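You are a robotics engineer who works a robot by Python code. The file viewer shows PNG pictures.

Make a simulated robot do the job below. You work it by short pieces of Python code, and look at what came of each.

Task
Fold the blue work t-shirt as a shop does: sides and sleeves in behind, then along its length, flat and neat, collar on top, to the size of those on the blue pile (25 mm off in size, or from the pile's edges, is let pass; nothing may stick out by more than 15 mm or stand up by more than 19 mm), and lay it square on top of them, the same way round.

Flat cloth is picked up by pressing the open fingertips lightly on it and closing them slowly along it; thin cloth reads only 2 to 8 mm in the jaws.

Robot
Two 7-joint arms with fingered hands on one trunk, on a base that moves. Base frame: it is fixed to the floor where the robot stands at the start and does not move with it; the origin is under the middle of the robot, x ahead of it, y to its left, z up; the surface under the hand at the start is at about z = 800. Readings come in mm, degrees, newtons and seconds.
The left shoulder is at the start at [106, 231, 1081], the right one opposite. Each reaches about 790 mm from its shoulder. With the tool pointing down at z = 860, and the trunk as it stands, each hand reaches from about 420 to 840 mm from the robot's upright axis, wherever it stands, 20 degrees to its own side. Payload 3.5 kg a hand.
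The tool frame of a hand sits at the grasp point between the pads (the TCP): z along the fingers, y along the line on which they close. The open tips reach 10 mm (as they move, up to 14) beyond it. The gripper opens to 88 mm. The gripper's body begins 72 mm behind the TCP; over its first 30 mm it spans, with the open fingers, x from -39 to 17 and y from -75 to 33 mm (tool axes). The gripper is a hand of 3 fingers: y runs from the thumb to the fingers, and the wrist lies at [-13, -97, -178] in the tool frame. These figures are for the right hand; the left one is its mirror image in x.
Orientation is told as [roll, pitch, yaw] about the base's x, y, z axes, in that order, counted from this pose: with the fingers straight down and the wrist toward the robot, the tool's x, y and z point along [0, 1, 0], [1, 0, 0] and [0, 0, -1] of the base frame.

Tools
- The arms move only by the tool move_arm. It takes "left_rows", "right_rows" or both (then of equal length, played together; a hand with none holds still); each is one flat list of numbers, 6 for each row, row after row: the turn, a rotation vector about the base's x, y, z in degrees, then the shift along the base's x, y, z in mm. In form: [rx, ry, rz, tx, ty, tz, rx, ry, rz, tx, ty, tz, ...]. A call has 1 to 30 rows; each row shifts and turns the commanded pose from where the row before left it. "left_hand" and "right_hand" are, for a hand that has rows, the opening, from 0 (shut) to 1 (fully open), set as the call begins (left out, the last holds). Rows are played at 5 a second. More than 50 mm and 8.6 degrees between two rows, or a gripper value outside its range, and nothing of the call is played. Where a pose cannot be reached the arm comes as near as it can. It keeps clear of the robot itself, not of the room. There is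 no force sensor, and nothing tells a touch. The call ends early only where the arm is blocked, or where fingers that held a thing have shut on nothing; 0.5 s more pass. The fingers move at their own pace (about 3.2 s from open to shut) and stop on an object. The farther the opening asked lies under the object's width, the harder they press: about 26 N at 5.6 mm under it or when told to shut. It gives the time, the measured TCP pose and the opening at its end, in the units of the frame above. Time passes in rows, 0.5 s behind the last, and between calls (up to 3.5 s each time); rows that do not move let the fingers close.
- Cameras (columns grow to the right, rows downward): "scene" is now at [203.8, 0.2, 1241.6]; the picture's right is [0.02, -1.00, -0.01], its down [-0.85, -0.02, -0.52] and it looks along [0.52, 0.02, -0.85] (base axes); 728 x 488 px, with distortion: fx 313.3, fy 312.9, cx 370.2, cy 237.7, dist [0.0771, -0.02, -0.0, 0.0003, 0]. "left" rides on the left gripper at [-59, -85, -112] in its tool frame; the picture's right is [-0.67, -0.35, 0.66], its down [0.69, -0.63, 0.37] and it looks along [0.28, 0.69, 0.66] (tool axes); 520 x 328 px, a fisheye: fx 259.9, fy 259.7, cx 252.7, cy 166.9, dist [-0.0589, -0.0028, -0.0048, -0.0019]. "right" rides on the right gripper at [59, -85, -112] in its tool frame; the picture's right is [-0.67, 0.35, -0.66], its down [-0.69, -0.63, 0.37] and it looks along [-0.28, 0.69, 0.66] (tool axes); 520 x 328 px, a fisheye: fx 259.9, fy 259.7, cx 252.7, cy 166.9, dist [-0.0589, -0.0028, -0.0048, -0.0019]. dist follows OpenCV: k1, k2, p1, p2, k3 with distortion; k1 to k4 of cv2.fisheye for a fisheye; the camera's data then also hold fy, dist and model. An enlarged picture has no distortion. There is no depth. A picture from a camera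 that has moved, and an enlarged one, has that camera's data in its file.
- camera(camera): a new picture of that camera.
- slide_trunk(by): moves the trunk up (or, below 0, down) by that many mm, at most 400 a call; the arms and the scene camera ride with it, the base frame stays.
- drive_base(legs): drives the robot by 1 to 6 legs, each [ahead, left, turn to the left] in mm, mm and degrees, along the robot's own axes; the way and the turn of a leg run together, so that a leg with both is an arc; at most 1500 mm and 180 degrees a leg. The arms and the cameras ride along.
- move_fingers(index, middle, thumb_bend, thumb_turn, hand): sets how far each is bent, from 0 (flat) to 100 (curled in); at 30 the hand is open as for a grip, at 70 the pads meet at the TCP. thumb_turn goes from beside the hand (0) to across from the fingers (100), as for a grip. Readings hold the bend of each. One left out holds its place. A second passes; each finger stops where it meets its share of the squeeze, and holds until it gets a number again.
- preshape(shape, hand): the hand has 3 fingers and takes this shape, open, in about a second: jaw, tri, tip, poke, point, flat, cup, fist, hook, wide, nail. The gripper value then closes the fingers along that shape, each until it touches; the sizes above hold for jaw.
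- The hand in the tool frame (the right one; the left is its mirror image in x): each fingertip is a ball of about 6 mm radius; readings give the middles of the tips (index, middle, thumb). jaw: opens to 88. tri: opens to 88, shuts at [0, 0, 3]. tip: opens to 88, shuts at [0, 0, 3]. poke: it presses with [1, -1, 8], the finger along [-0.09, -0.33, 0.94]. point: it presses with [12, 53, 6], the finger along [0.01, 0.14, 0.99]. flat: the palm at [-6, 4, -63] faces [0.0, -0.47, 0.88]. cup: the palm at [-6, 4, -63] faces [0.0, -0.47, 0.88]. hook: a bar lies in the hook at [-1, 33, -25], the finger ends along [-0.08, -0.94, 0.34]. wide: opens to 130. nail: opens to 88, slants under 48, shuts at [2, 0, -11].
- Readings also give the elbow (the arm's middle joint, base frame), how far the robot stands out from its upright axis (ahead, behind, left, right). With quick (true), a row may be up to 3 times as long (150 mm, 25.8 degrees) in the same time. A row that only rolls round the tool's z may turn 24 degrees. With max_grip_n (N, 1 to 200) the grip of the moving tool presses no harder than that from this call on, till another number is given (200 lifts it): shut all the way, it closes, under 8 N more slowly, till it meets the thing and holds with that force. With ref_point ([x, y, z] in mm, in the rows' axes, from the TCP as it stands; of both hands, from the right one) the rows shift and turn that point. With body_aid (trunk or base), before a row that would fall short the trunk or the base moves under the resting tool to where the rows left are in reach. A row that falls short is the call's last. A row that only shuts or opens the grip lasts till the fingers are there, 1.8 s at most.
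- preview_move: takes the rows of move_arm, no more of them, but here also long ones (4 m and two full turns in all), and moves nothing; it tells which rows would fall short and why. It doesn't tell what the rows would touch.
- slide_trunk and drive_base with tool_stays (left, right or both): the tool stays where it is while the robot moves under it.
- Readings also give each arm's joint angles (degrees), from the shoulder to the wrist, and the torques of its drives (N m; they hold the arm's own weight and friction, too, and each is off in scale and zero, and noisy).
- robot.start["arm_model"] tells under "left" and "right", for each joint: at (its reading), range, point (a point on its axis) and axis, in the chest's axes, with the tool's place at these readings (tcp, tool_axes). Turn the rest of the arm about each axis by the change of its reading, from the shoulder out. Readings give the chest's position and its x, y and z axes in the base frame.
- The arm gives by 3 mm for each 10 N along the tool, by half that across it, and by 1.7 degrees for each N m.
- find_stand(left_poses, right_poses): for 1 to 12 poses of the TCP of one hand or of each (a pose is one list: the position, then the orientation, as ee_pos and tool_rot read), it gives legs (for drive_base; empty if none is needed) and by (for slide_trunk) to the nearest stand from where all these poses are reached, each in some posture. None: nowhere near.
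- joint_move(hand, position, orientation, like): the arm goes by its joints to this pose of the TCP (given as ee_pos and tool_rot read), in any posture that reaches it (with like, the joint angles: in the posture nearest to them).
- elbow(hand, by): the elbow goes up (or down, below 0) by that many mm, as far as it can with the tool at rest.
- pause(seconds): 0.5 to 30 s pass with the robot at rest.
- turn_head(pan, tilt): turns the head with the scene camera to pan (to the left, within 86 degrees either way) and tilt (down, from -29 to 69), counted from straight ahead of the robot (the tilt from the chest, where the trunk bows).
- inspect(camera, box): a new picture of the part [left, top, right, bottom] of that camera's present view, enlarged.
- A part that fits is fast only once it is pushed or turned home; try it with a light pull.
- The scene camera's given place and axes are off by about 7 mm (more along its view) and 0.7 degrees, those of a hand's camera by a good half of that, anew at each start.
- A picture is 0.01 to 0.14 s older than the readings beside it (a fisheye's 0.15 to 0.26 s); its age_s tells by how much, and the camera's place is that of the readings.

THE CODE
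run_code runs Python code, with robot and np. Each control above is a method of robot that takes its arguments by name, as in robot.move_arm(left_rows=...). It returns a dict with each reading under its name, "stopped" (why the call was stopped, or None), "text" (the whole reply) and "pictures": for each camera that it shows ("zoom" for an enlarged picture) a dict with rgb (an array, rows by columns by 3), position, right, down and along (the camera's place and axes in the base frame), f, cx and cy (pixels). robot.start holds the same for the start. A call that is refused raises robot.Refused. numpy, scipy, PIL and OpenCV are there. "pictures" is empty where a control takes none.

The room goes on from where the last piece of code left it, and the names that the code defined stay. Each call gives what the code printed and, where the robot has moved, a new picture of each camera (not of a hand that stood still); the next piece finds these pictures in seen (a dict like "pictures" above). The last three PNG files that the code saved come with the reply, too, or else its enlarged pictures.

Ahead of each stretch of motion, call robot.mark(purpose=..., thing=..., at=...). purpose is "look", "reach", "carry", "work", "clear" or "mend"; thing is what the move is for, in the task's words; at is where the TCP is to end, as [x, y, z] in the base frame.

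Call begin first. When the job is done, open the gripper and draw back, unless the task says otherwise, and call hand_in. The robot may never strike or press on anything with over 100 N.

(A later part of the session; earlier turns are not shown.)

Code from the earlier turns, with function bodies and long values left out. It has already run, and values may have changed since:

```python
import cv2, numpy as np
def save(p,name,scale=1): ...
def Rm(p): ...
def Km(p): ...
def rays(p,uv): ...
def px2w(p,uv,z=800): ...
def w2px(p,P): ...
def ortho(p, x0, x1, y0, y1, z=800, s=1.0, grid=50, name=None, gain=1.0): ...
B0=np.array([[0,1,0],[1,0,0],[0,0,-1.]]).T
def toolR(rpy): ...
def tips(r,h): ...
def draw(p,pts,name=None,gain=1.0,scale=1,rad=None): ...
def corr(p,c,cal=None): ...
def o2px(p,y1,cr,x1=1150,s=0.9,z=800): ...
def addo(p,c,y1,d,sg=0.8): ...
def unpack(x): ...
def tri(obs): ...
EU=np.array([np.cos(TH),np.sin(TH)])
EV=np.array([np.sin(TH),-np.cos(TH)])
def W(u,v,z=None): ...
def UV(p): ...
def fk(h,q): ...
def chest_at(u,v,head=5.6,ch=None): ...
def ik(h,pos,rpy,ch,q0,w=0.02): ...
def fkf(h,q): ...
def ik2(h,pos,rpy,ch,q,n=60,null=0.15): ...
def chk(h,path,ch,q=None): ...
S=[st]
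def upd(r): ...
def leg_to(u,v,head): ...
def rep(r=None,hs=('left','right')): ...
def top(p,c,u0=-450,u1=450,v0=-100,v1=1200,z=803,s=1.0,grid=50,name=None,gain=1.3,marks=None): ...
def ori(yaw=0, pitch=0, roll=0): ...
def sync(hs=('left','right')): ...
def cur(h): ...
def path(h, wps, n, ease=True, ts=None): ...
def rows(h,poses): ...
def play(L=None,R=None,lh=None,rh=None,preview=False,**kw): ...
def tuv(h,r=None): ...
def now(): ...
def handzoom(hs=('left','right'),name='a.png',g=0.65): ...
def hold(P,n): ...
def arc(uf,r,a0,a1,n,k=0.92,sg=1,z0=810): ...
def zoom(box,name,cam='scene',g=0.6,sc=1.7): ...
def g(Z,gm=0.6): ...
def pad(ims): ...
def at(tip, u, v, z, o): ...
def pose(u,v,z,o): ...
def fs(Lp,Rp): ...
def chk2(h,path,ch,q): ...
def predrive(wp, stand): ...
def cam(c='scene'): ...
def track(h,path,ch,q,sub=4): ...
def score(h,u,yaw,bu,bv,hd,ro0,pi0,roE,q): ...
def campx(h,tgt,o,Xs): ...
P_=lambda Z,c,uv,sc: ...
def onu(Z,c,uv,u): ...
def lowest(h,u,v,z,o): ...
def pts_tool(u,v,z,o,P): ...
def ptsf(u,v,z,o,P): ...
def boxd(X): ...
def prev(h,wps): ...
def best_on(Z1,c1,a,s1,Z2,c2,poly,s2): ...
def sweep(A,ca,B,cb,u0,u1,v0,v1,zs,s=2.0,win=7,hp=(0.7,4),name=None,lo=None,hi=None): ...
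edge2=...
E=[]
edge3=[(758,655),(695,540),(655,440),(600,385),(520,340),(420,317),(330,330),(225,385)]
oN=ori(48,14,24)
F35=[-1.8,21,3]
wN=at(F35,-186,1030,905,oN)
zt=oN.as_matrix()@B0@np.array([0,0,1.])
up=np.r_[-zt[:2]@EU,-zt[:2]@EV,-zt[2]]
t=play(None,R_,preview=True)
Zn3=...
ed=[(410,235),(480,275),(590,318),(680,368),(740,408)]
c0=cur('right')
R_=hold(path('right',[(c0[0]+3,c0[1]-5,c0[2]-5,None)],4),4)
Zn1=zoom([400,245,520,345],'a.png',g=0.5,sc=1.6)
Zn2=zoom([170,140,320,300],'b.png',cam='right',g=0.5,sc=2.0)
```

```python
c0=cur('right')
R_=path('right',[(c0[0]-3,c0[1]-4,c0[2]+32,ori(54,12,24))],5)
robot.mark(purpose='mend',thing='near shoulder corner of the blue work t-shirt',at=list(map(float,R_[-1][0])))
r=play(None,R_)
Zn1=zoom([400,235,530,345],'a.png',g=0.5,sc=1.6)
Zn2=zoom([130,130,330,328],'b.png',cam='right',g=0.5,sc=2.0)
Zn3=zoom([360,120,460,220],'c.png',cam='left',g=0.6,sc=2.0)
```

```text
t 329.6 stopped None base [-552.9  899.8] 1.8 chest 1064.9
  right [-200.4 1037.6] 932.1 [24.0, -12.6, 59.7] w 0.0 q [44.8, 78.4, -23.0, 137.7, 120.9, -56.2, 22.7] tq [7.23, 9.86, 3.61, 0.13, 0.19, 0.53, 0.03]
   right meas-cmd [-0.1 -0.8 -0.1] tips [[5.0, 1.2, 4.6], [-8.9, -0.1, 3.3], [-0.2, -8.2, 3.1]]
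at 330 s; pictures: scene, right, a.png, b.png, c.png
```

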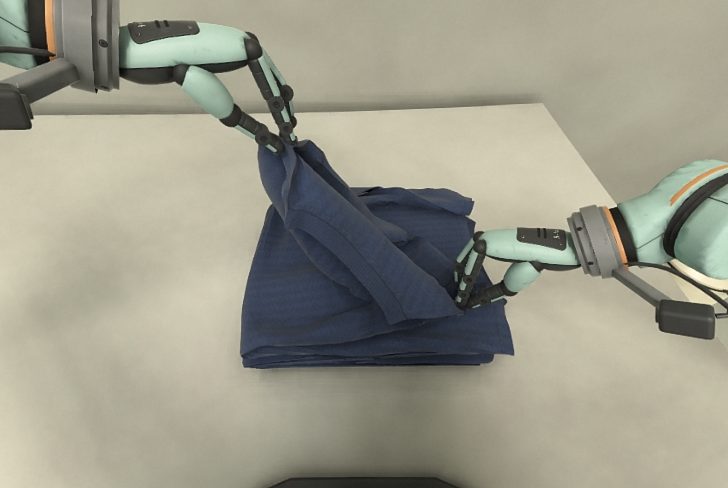

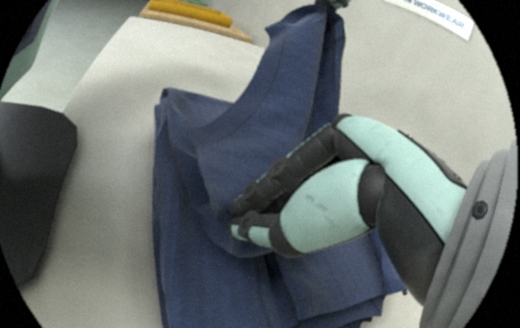

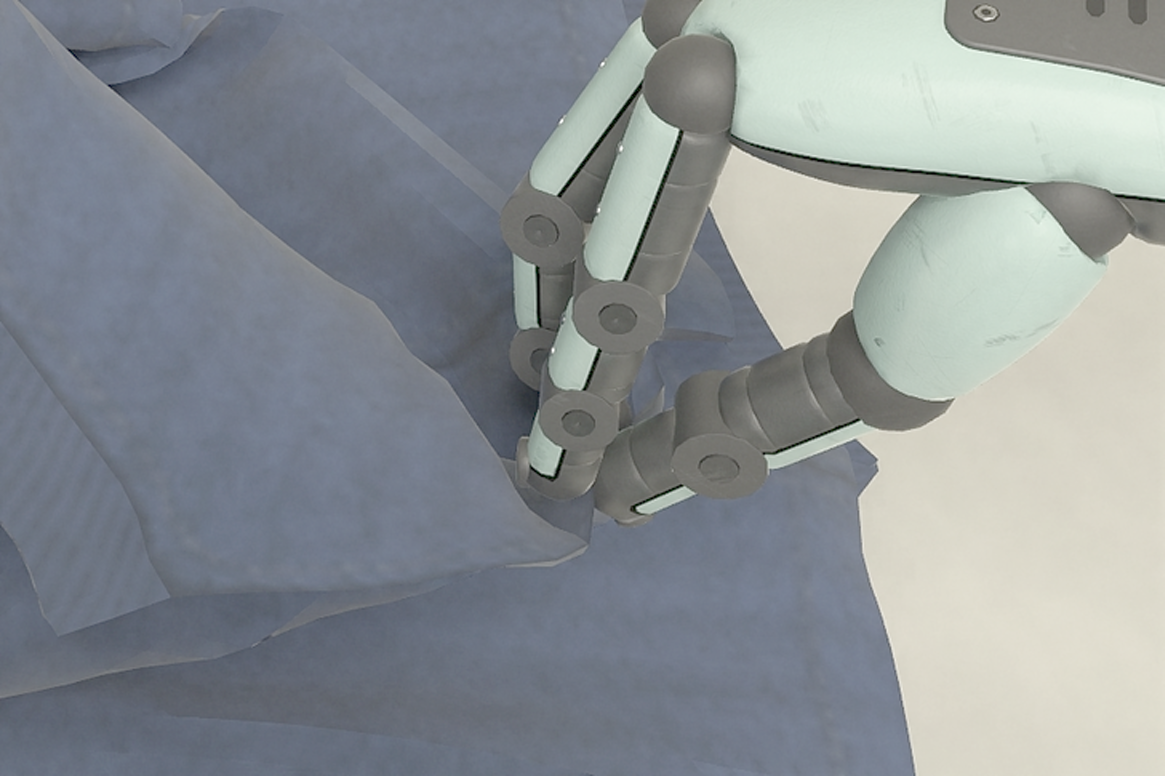

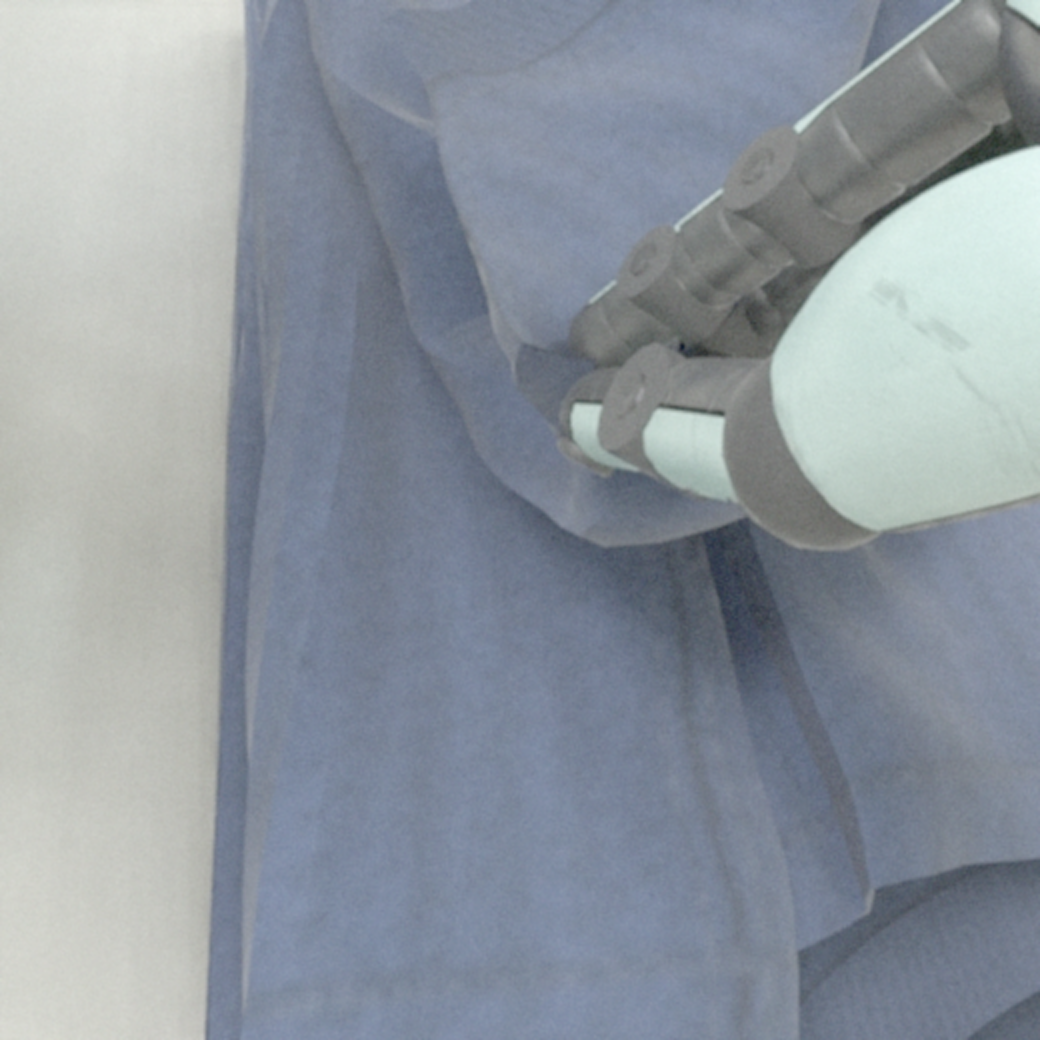

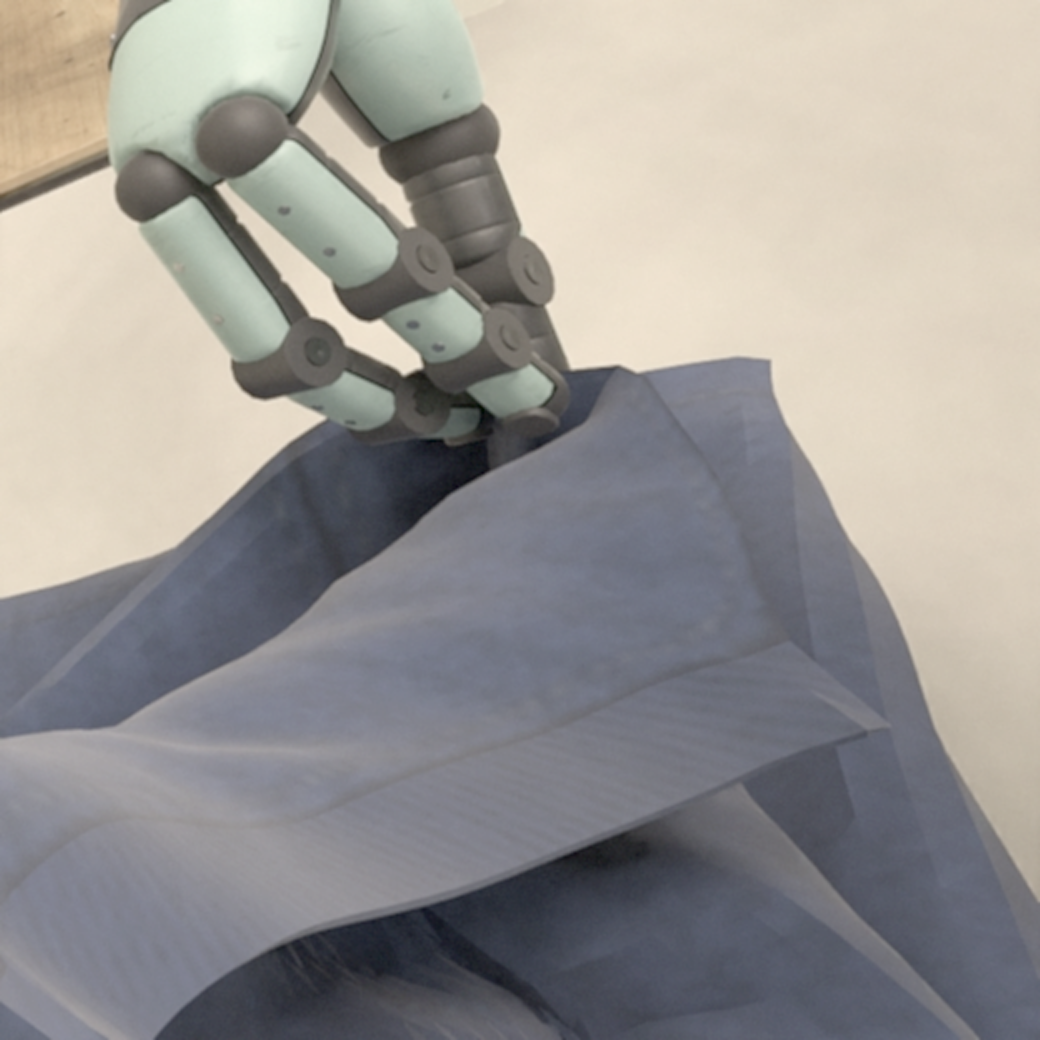

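```python
def prev2(wl,wr):
    t=robot.preview_move(left_rows=rows('left',[(W(*w[:3]),w[3]) for w in wl]),right_rows=rows('right',[(W(*w[:3]),w[3]) for w in wr]))
    return ' | '.join(l[:260] for l in t['text'].split('\n') if 'fingertips' not in l)
wr=[(-207,1005,1000,ori(68,8,24)),(-212,965,1050,ori(80,4,24))]
wl=[(-25,905,1075,ori(-52,-8,-18)),(42,962,1050,ori(-40,-8,-10))]
print(prev2(wl,wr))
for yl,rl,rr in ((-40,15,35),(-30,25,45),(-20,25,40)):
    wr2=wr+[(-214,900,920,ori(82,4,30)),(-216,850,815,ori(85,4,rr))]
    wl2=wl+[(44,900,920,ori(yl,-8,0)),(46,850,815,ori(yl,-8,rl))]
    print(yl,rl,rr,prev2(wl2,wr2)); print(lowest('right',*wr2[-1]),lowest('left',*wl2[-1]))
```

```text
every row is in reach
-40 15 35 every row is in reach
{'cam': [-274.0, 982.0, 865.0], 'wrist': [-199.0, 1032.0, 904.0], 'heel': [-234.0, 952.0, 833.0], 'heel2': [-179.0, 954.0, 827.0]} {'cam': [-72.0, 866.0, 911.0], 'wrist': [-44.0, 823.0, 995.0], 'heel': [-32.0, 832.0, 884.0], 'heel2': [4.0, 792.0, 900.0]}
-30 25 45 every row is in reach
{'cam': [-274.0, 989.0, 841.0], 'wrist': [-199.0, 1044.0, 871.0], 'heel': [-234.0, 954.0, 815.0], 'heel2': [-179.0, 954.0, 809.0]} {'cam': [-72.0, 899.0, 899.0], 'wrist': [-56.0, 866.0, 990.0], 'heel': [-37.0, 855.0, 880.0], 'heel2': [-9.0, 813.0, 904.0]}
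-20 25 40 every row is in reach
{'cam': [-274.0, 986.0, 853.0], 'wrist': [-199.0, 1039.0, 888.0], 'heel': [-234.0, 953.0, 824.0], 'heel2': [-179.0, 955.0, 818.0]} {'cam': [-69.0, 915.0, 892.0], 'wrist': [-65.0, 878.0, 983.0], 'heel': [-40.0, 867.0, 874.0], 'heel2': [-21.0, 820.0, 899.0]}
at 330 s; pictures: scene
```

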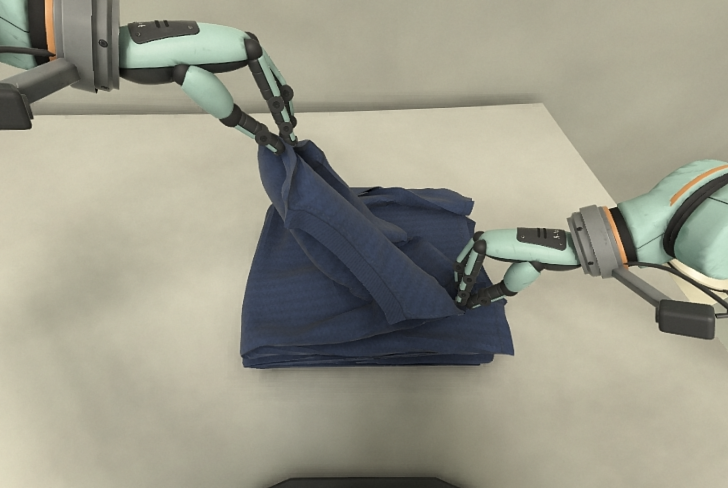

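```python
wr=[(-207,1008,1000,ori(68,6,22)),(-212,965,1055,ori(80,0,18))]
wl=[(-25,905,1075,ori(-70,4,-20)),(42,960,1055,ori(-78,10,-15))]
print(prev2(wl+[(44,900,920,ori(-80,10,-22)),(46,850,815,ori(-80,10,-30))],wr+[(-214,900,920,ori(82,0,10)),(-216,850,815,ori(85,0,0))]))
L_=path('left',wl,13); R_=path('right',wr,13)
print([round(float(np.linalg.norm(a[0]-b[0]))) for a,b in zip(L_,R_)])
t=play(L_,R_,preview=True)
if 'every row' in t['text']:
    robot.mark(purpose='mend',thing='blue work t-shirt: back to the table to refold its far side',at=list(map(float,R_[-1][0])))
    r=play(L_,R_)
    Pe=cam('scene'); save(g(Pe,0.6),'a.png',1.8)
    Re=cam('right'); save(g(Re,0.55),'b.png',2.4)
    Le=cam('left'); save(g(Le,0.6),'c.png',2.4)
```

```text
every row is in reach
[250, 244, 238, 232, 227, 224, 224, 225, 229, 235, 242, 248, 254]
left_rows 13 max step 17.3 2.1
right_rows 13 max step 13.8 2.8
every row is in reach
left fingertips at the last pose, as now bent (base frame): [[766.0, -888.0, 1054.0], [780.0, -884.0, 1049.0], [767.0, -875.0, 1050.0]]
right fingertips at the last pose, as now bent (base frame): [[514.0, -908.0, 1052.0], [528.0, -912.0, 1052.0], [518.0, -918.0, 1050.0]]
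t 332.9 stopped None base [-552.9  899.8] 1.8 chest 1064.8
  left [ 42.  960.5] 1055.0 [-12.8, -12.5, -72.1] w 0.0 q [101.9, 38.3, -51.0, 63.9, 139.3, -84.6, 1.0] tq [14.46, 4.97, 6.23, 0.62, 0.33, 0.53, 0.1]
  right [-212.4  966.3] 1055.1 [3.4, -17.8, 85.1] w 0.0 q [80.4, 66.9, -28.5, 135.2, 128.6, -69.3, 26.3] tq [9.25, 4.98, 3.33, -1.28, 0.01, 0.58, 0.02]
   left meas-cmd [ 0.  -0.5  0. ] tips [[-5.8, 4.6, 4.2], [8.9, 3.2, 5.1], [-1.7, -8.4, 4.4]]
   right meas-cmd [-0.3 -1.3  0.1] tips [[5.0, 1.2, 4.6], [-8.9, -0.1, 3.3], [-0.2, -8.2, 3.1]]
at 333 s; pictures: scene, right, left, a.png, b.png, c.png
```

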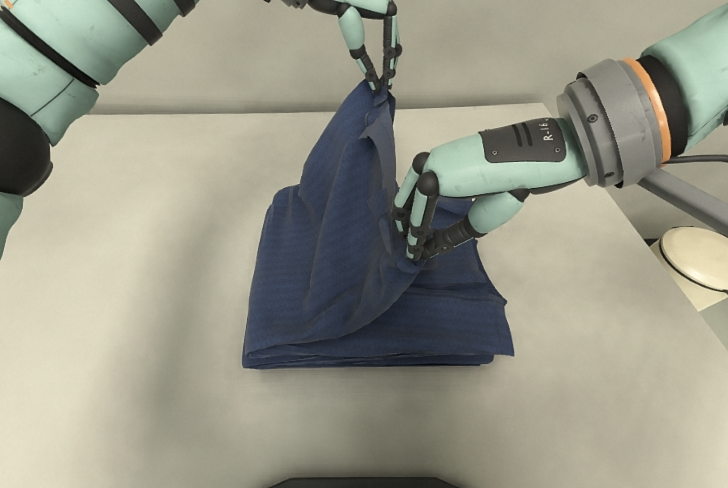

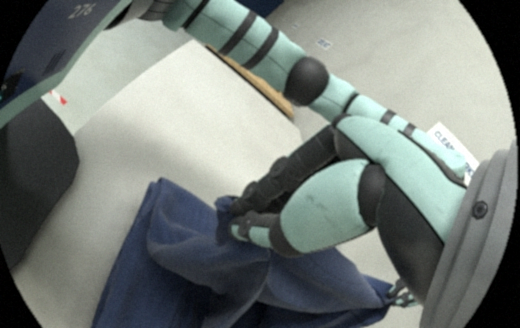

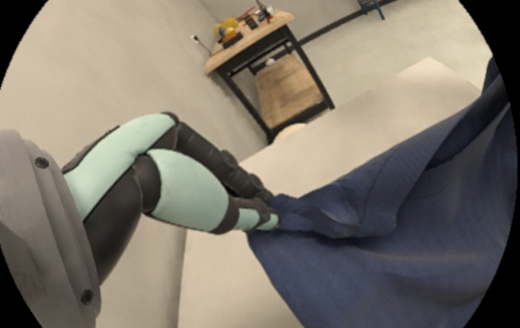

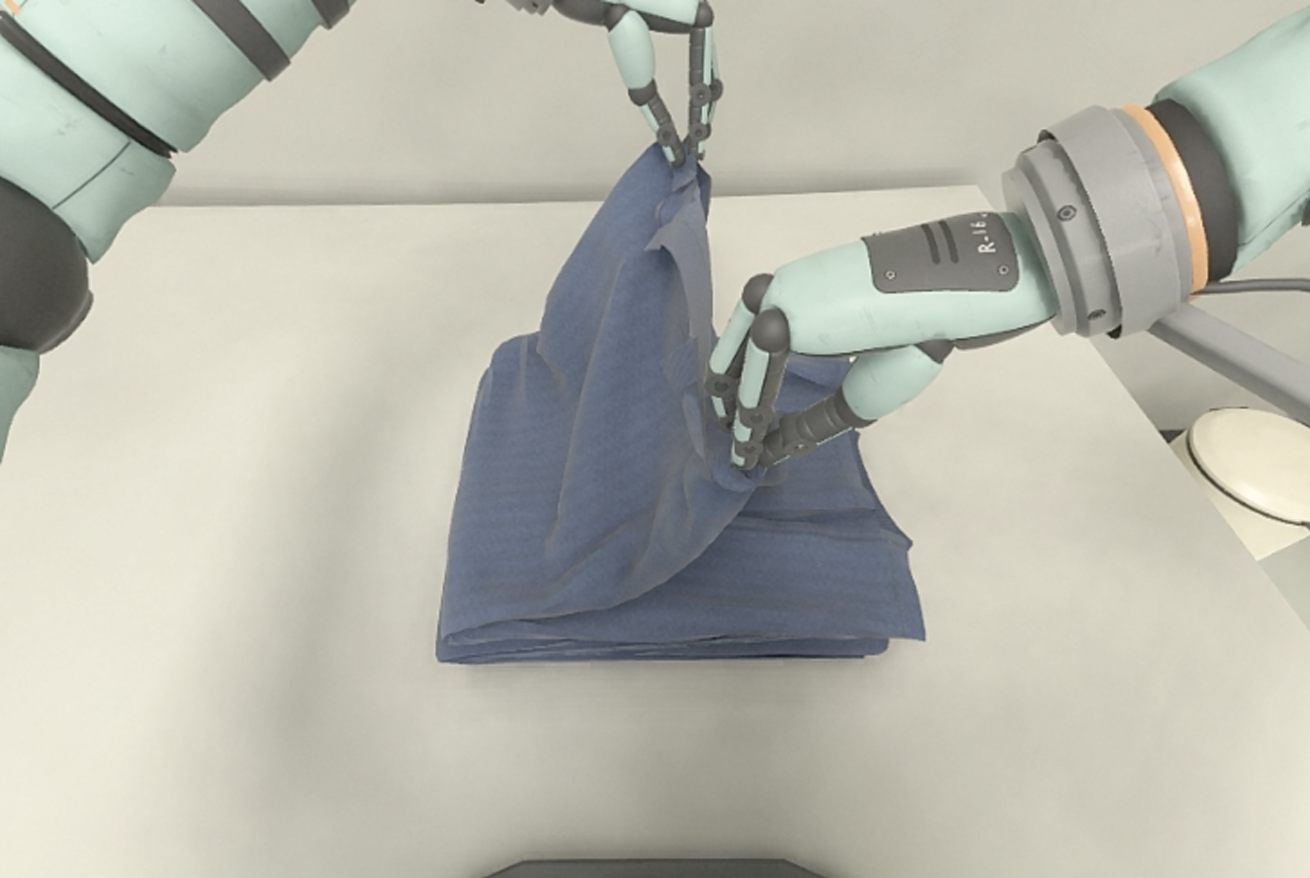

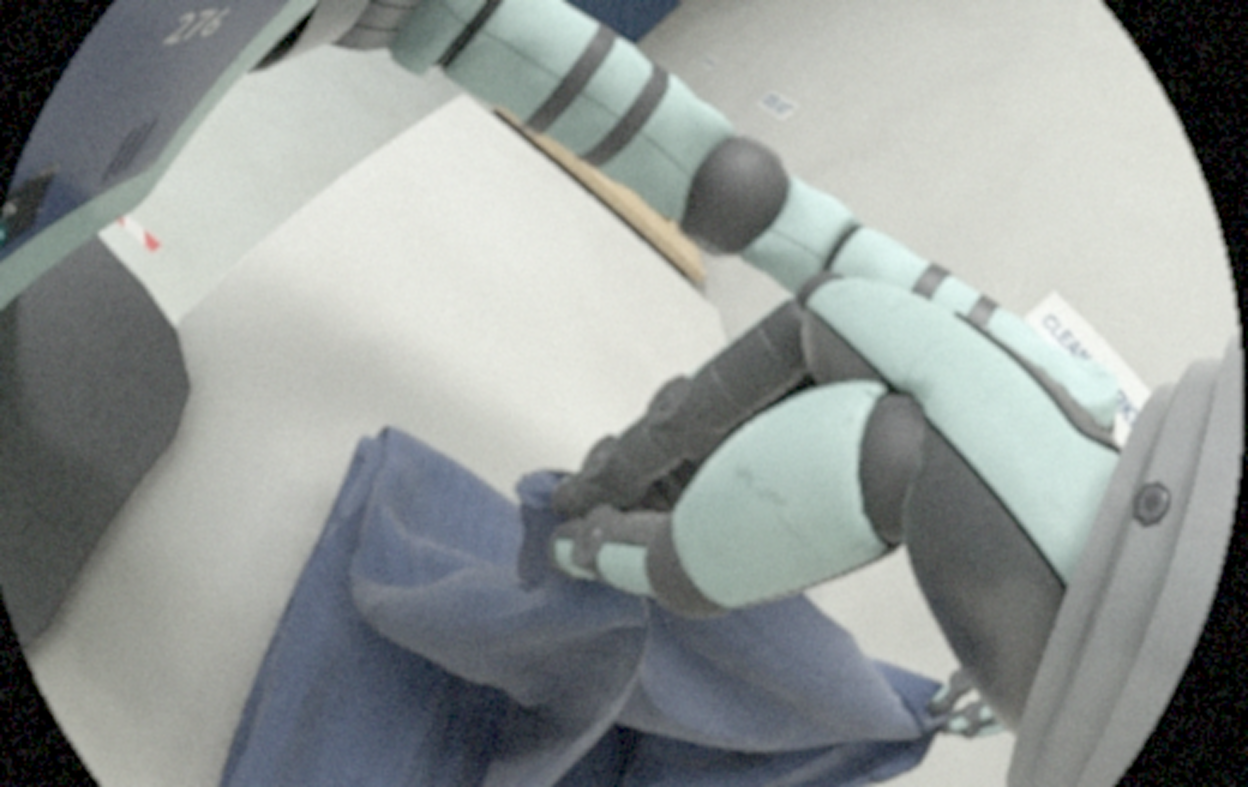

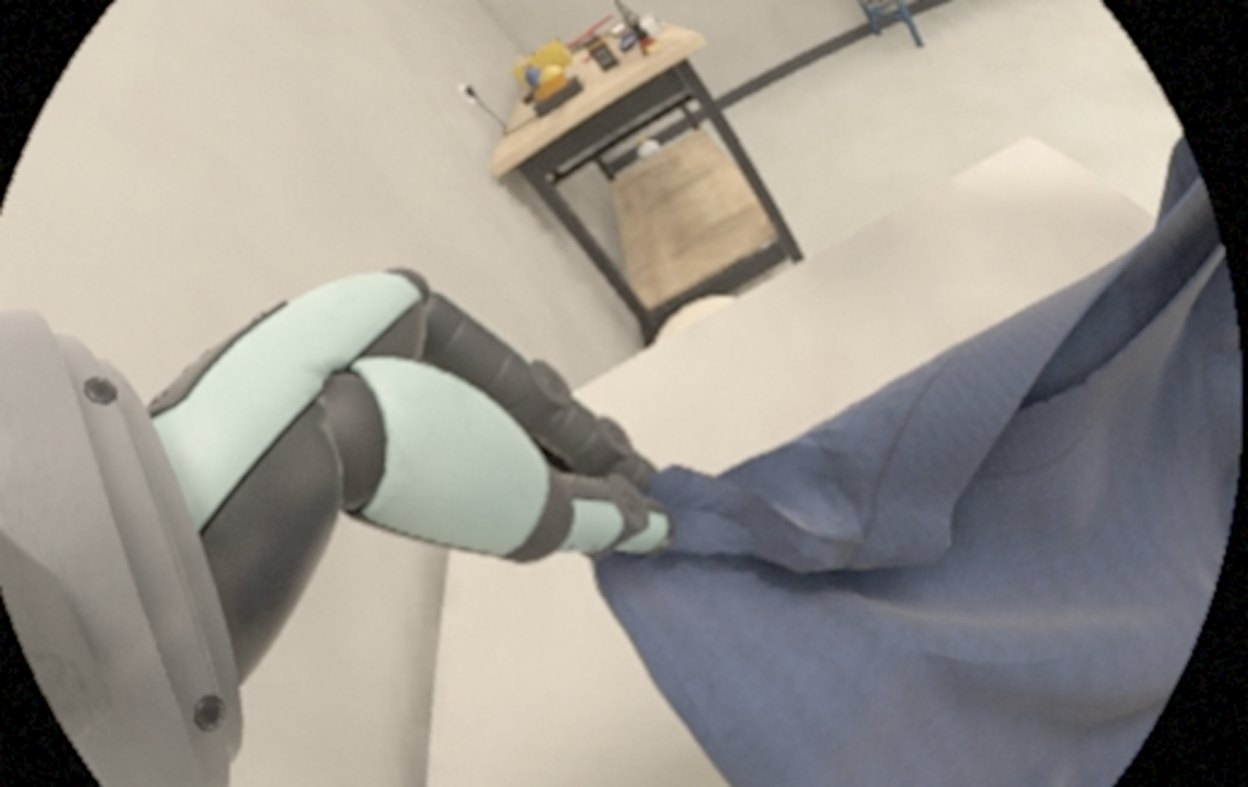

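```python
robot.mark(purpose='mend',thing='blue work t-shirt: back to the table to refold its far side',at=list(map(float,W(-212,500,1055))))
r=upd(robot.drive_base(legs=[leg_to(-553,440,1.8)])); sync(); rep()
Pe=cam('scene'); save(g(Pe,0.6),'a.png',1.8)
Re=cam('right'); save(g(Re,0.55),'b.png',2.0)
Le=cam('left'); save(g(Le,0.6),'c.png',2.0)
```

```text
t 336.6 stopped None base [-552.8  440.8] 1.2 chest 1064.8
  left [ 43.6 507.1] 1054.7 [-12.9, -12.6, -72.8] w 0.0 q [101.9, 38.1, -50.8, 63.5, 139.7, -85.0, 0.6] tq [14.96, 4.9, 6.03, 0.67, 0.44, 0.49, 0.1]
  right [-210.7  511. ] 1054.9 [3.4, -17.8, 84.7] w 0.0 q [80.4, 66.9, -28.5, 135.2, 128.5, -69.3, 26.3] tq [9.83, 5.59, 3.28, -1.28, 0.05, 0.55, 0.03]
at 337 s; pictures: scene, right, left, a.png, b.png, c.png
```

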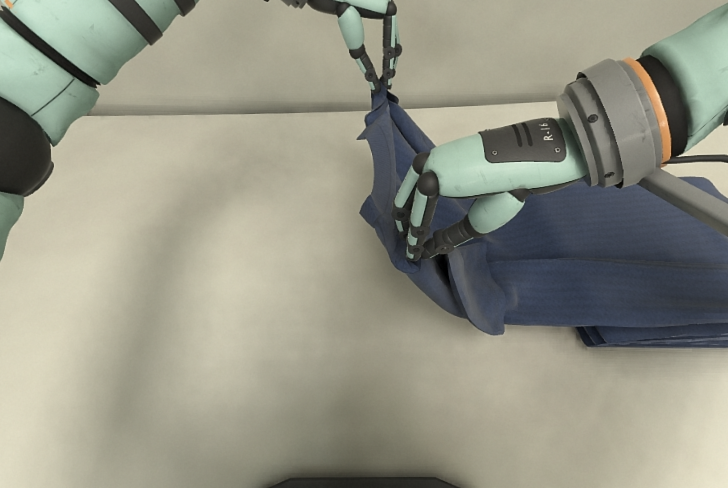

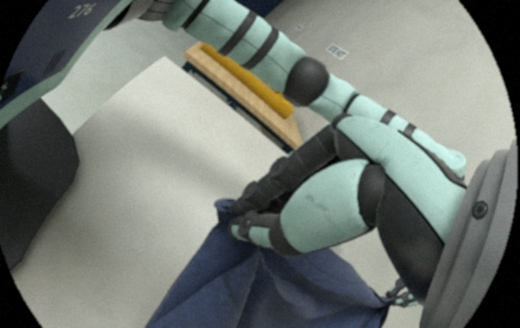

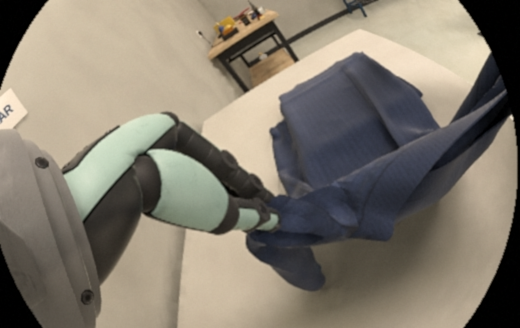

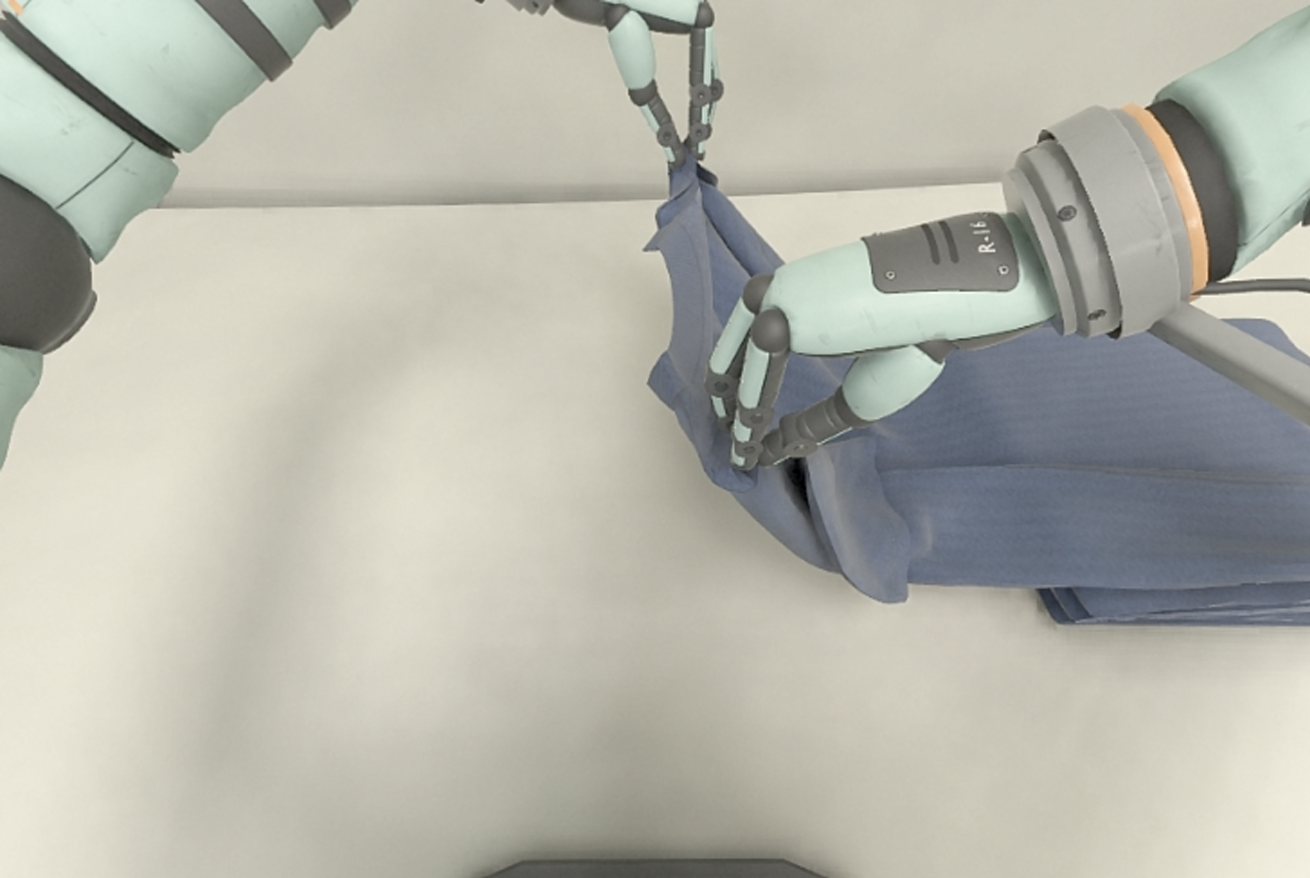

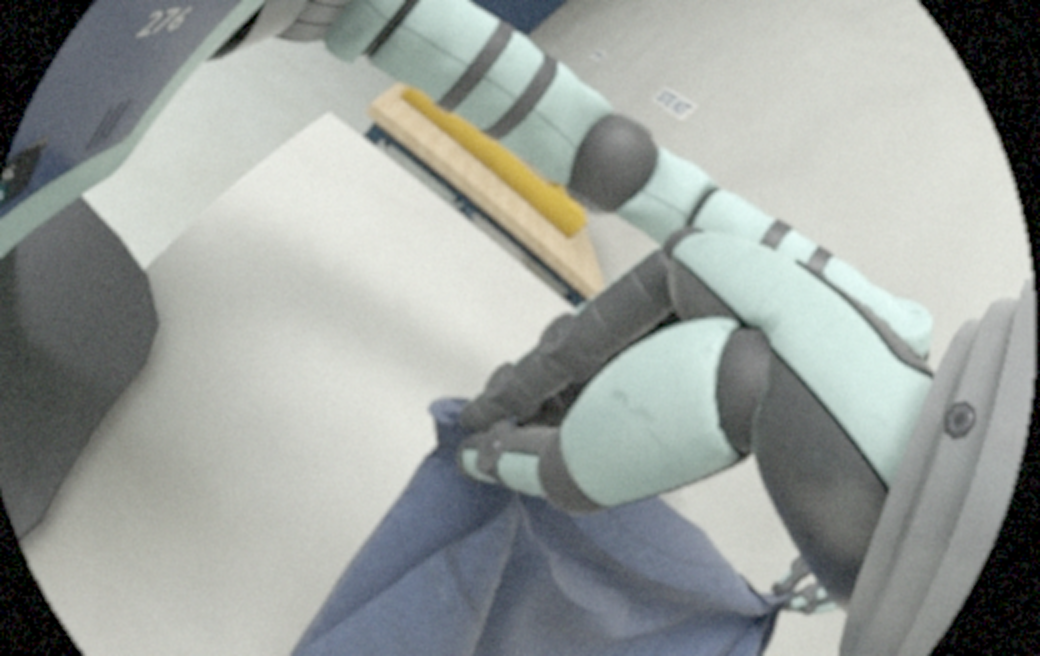

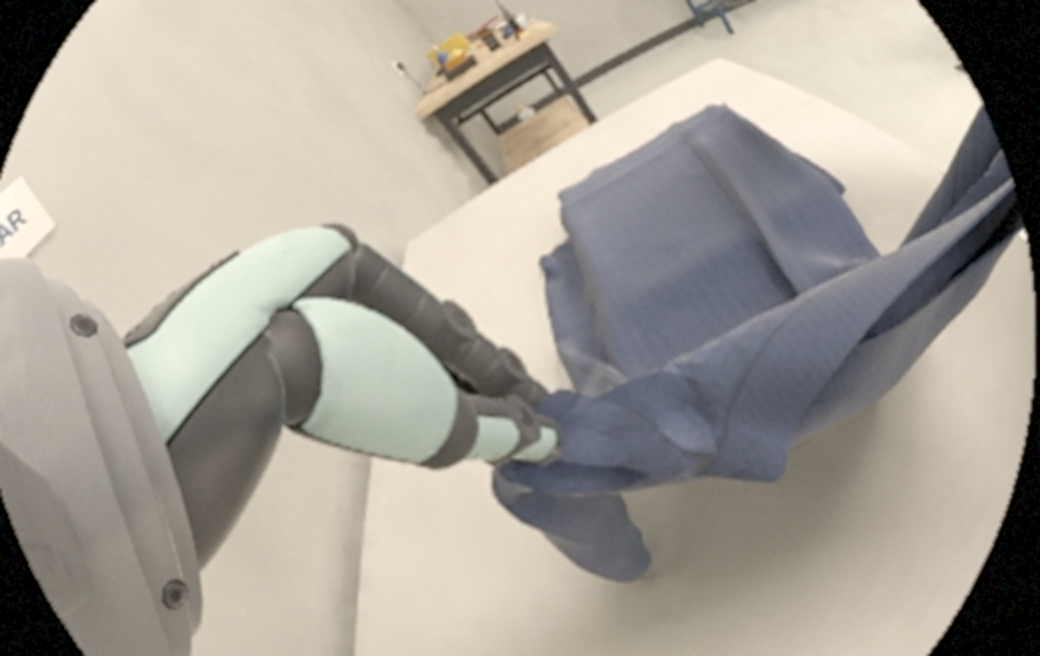

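```python
Z1_=zoom([240,40,460,320],'a.png',cam='left',g=0.55,sc=2.3)
Z2_=zoom([400,130,728,370],'b.png',g=0.55,sc=1.7)
Z3_=zoom([130,200,420,328],'c.png',cam='right',g=0.55,sc=2.0)
print(UV(Z1_['position']),Z1_['position'][2])
```

```text
[-10.1 407.1] 1155.7
at 337 s; pictures: a.png, b.png, c.png
```

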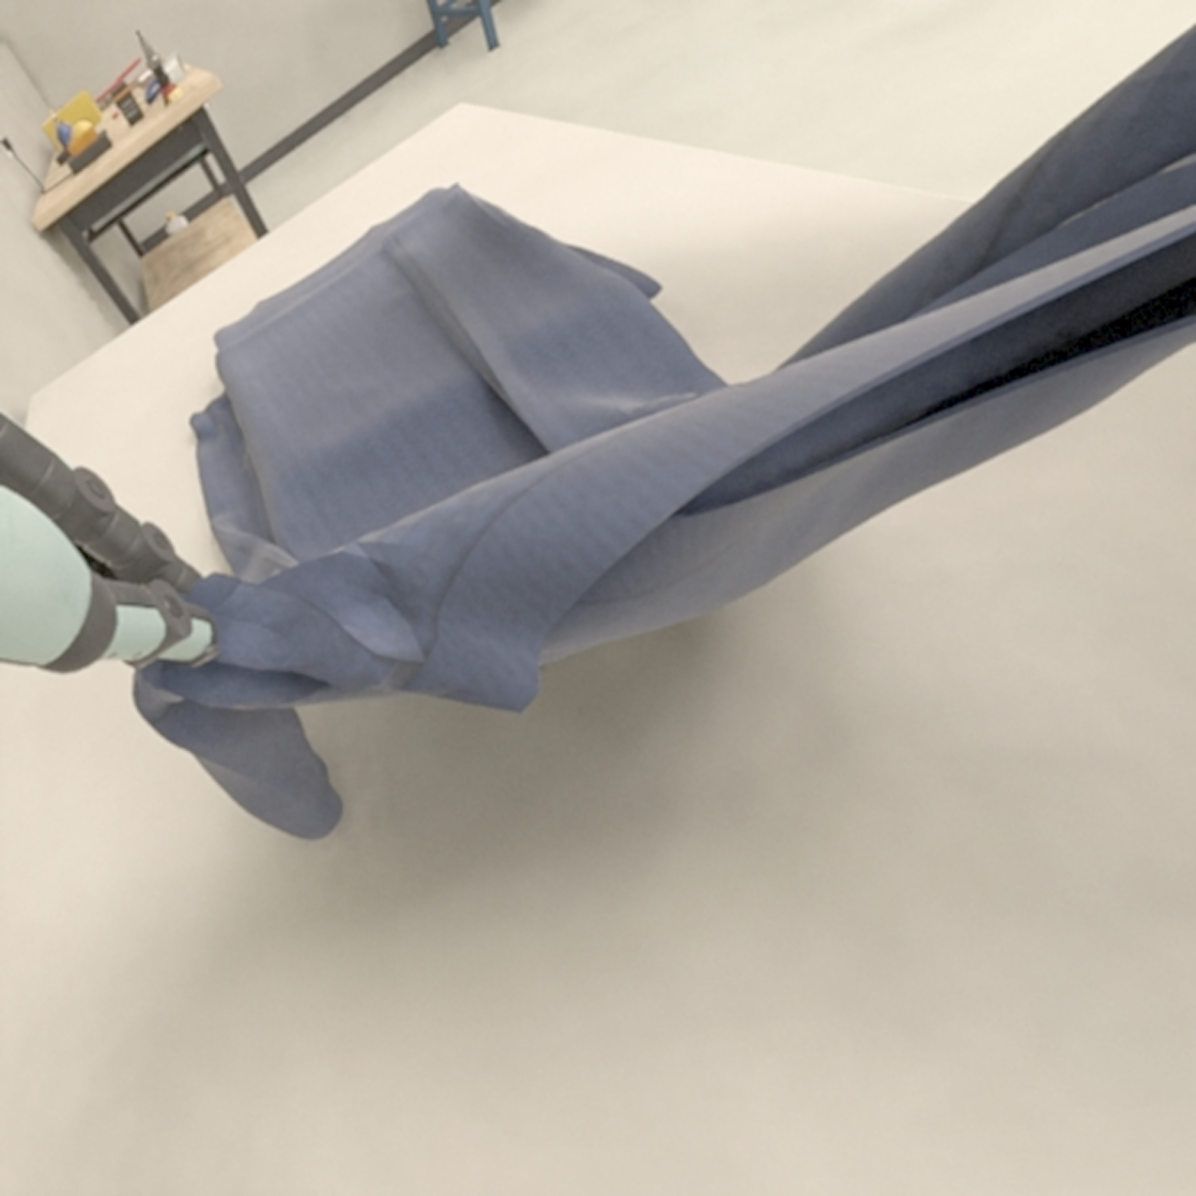

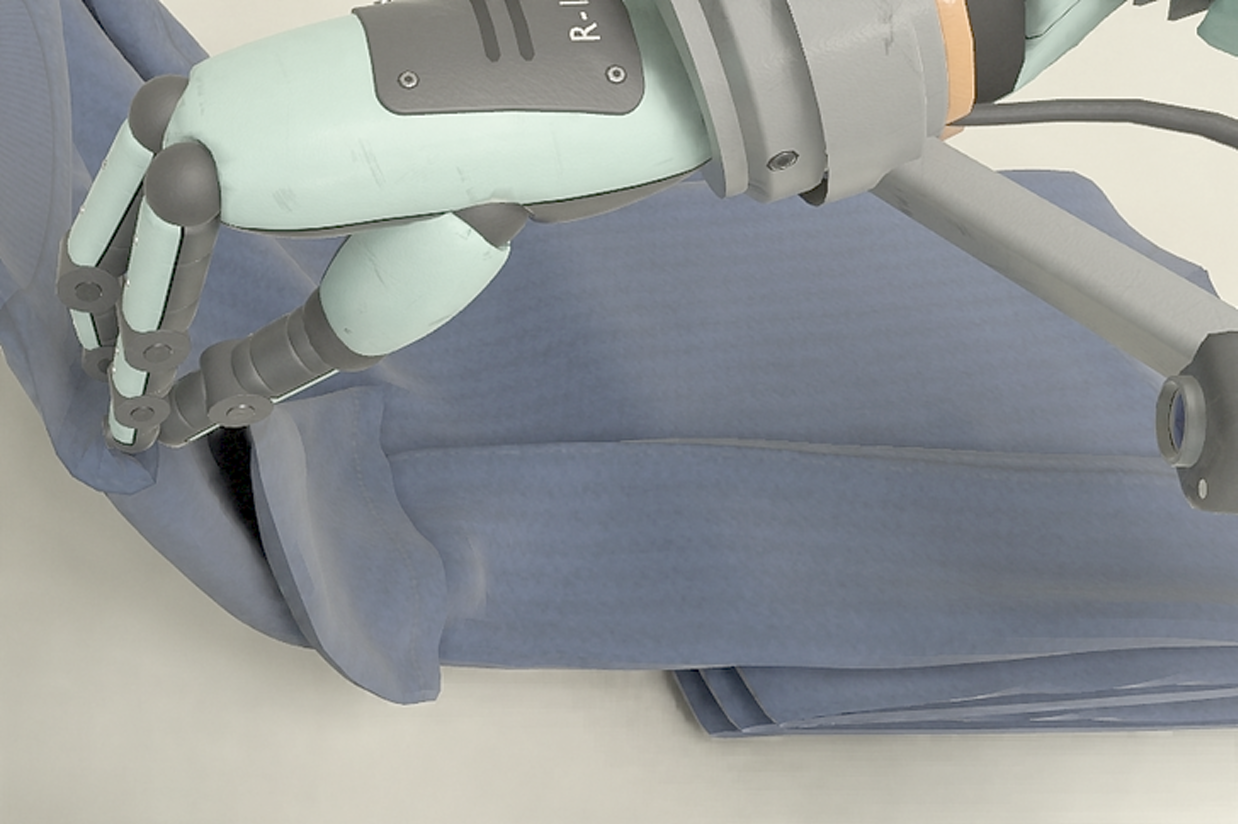

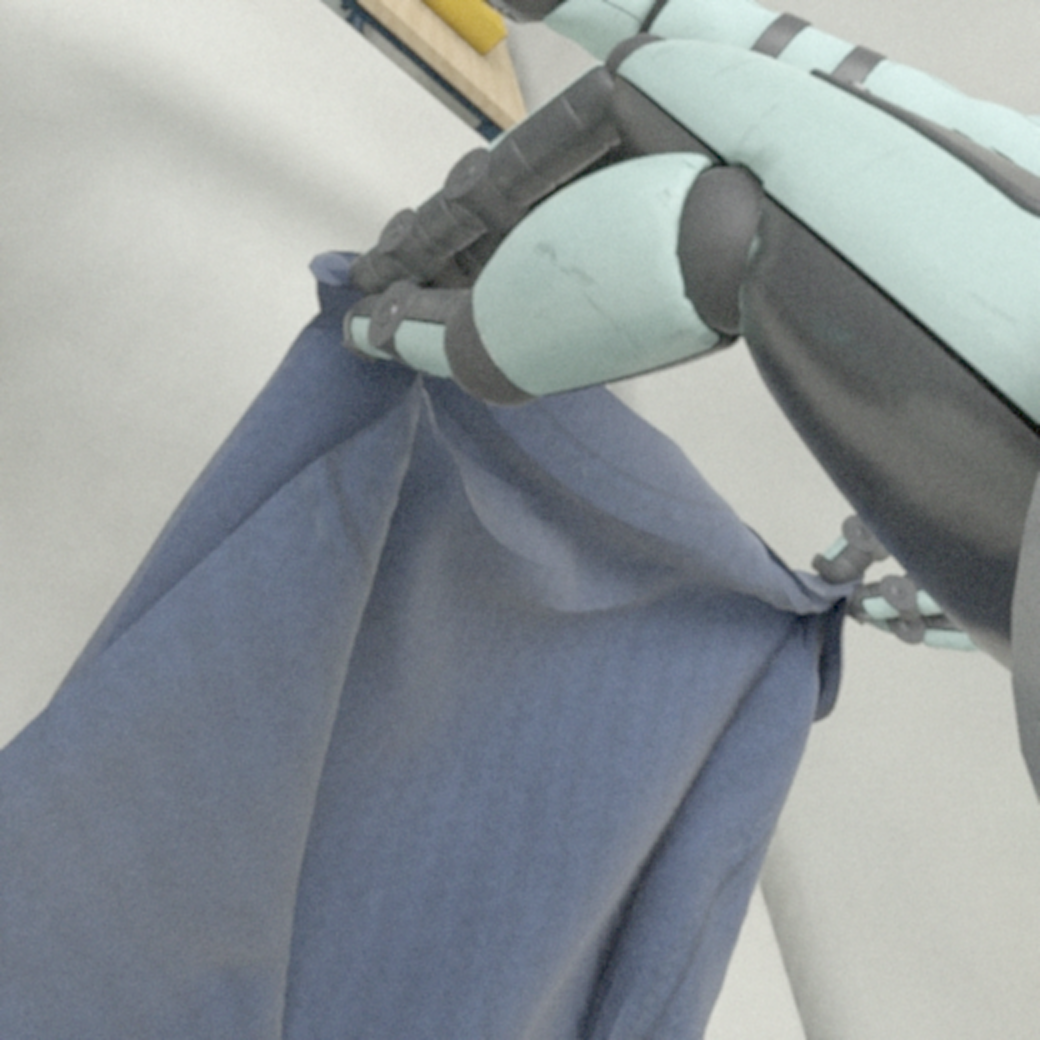

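```python
robot.mark(purpose='mend',thing='blue work t-shirt: back to the table to refold its far side',at=list(map(float,W(-248,195,1055))))
r=upd(robot.drive_base(legs=[leg_to(-590,125,1.5)])); sync(); rep()
Pe=cam('scene'); save(g(Pe,0.6),'a.png',1.8)
Le=cam('left'); Z1_=zoom([220,40,460,328],'b.png',cam='left',g=0.55,sc=2.3)
Re=cam('right'); save(g(Re,0.55),'c.png',2.0)
```

```text
t 340.0 stopped None base [-589.9  128.3] 1.8 chest 1064.8
  left [  6.4 187.3] 1054.9 [-12.9, -12.6, -72.5] w 0.0 q [101.9, 38.1, -50.8, 63.5, 139.7, -85.0, 0.6] tq [14.84, 3.78, 6.11, 0.12, 0.52, 0.43, 0.07]
  right [-248.   192.8] 1055.0 [3.4, -17.8, 85.0] w 0.0 q [80.4, 66.9, -28.5, 135.2, 128.5, -69.3, 26.3] tq [9.15, 5.48, 3.19, -1.57, 0.04, 0.51, 0.0]
at 341 s; pictures: scene, right, left, a.png, b.png, c.png
```

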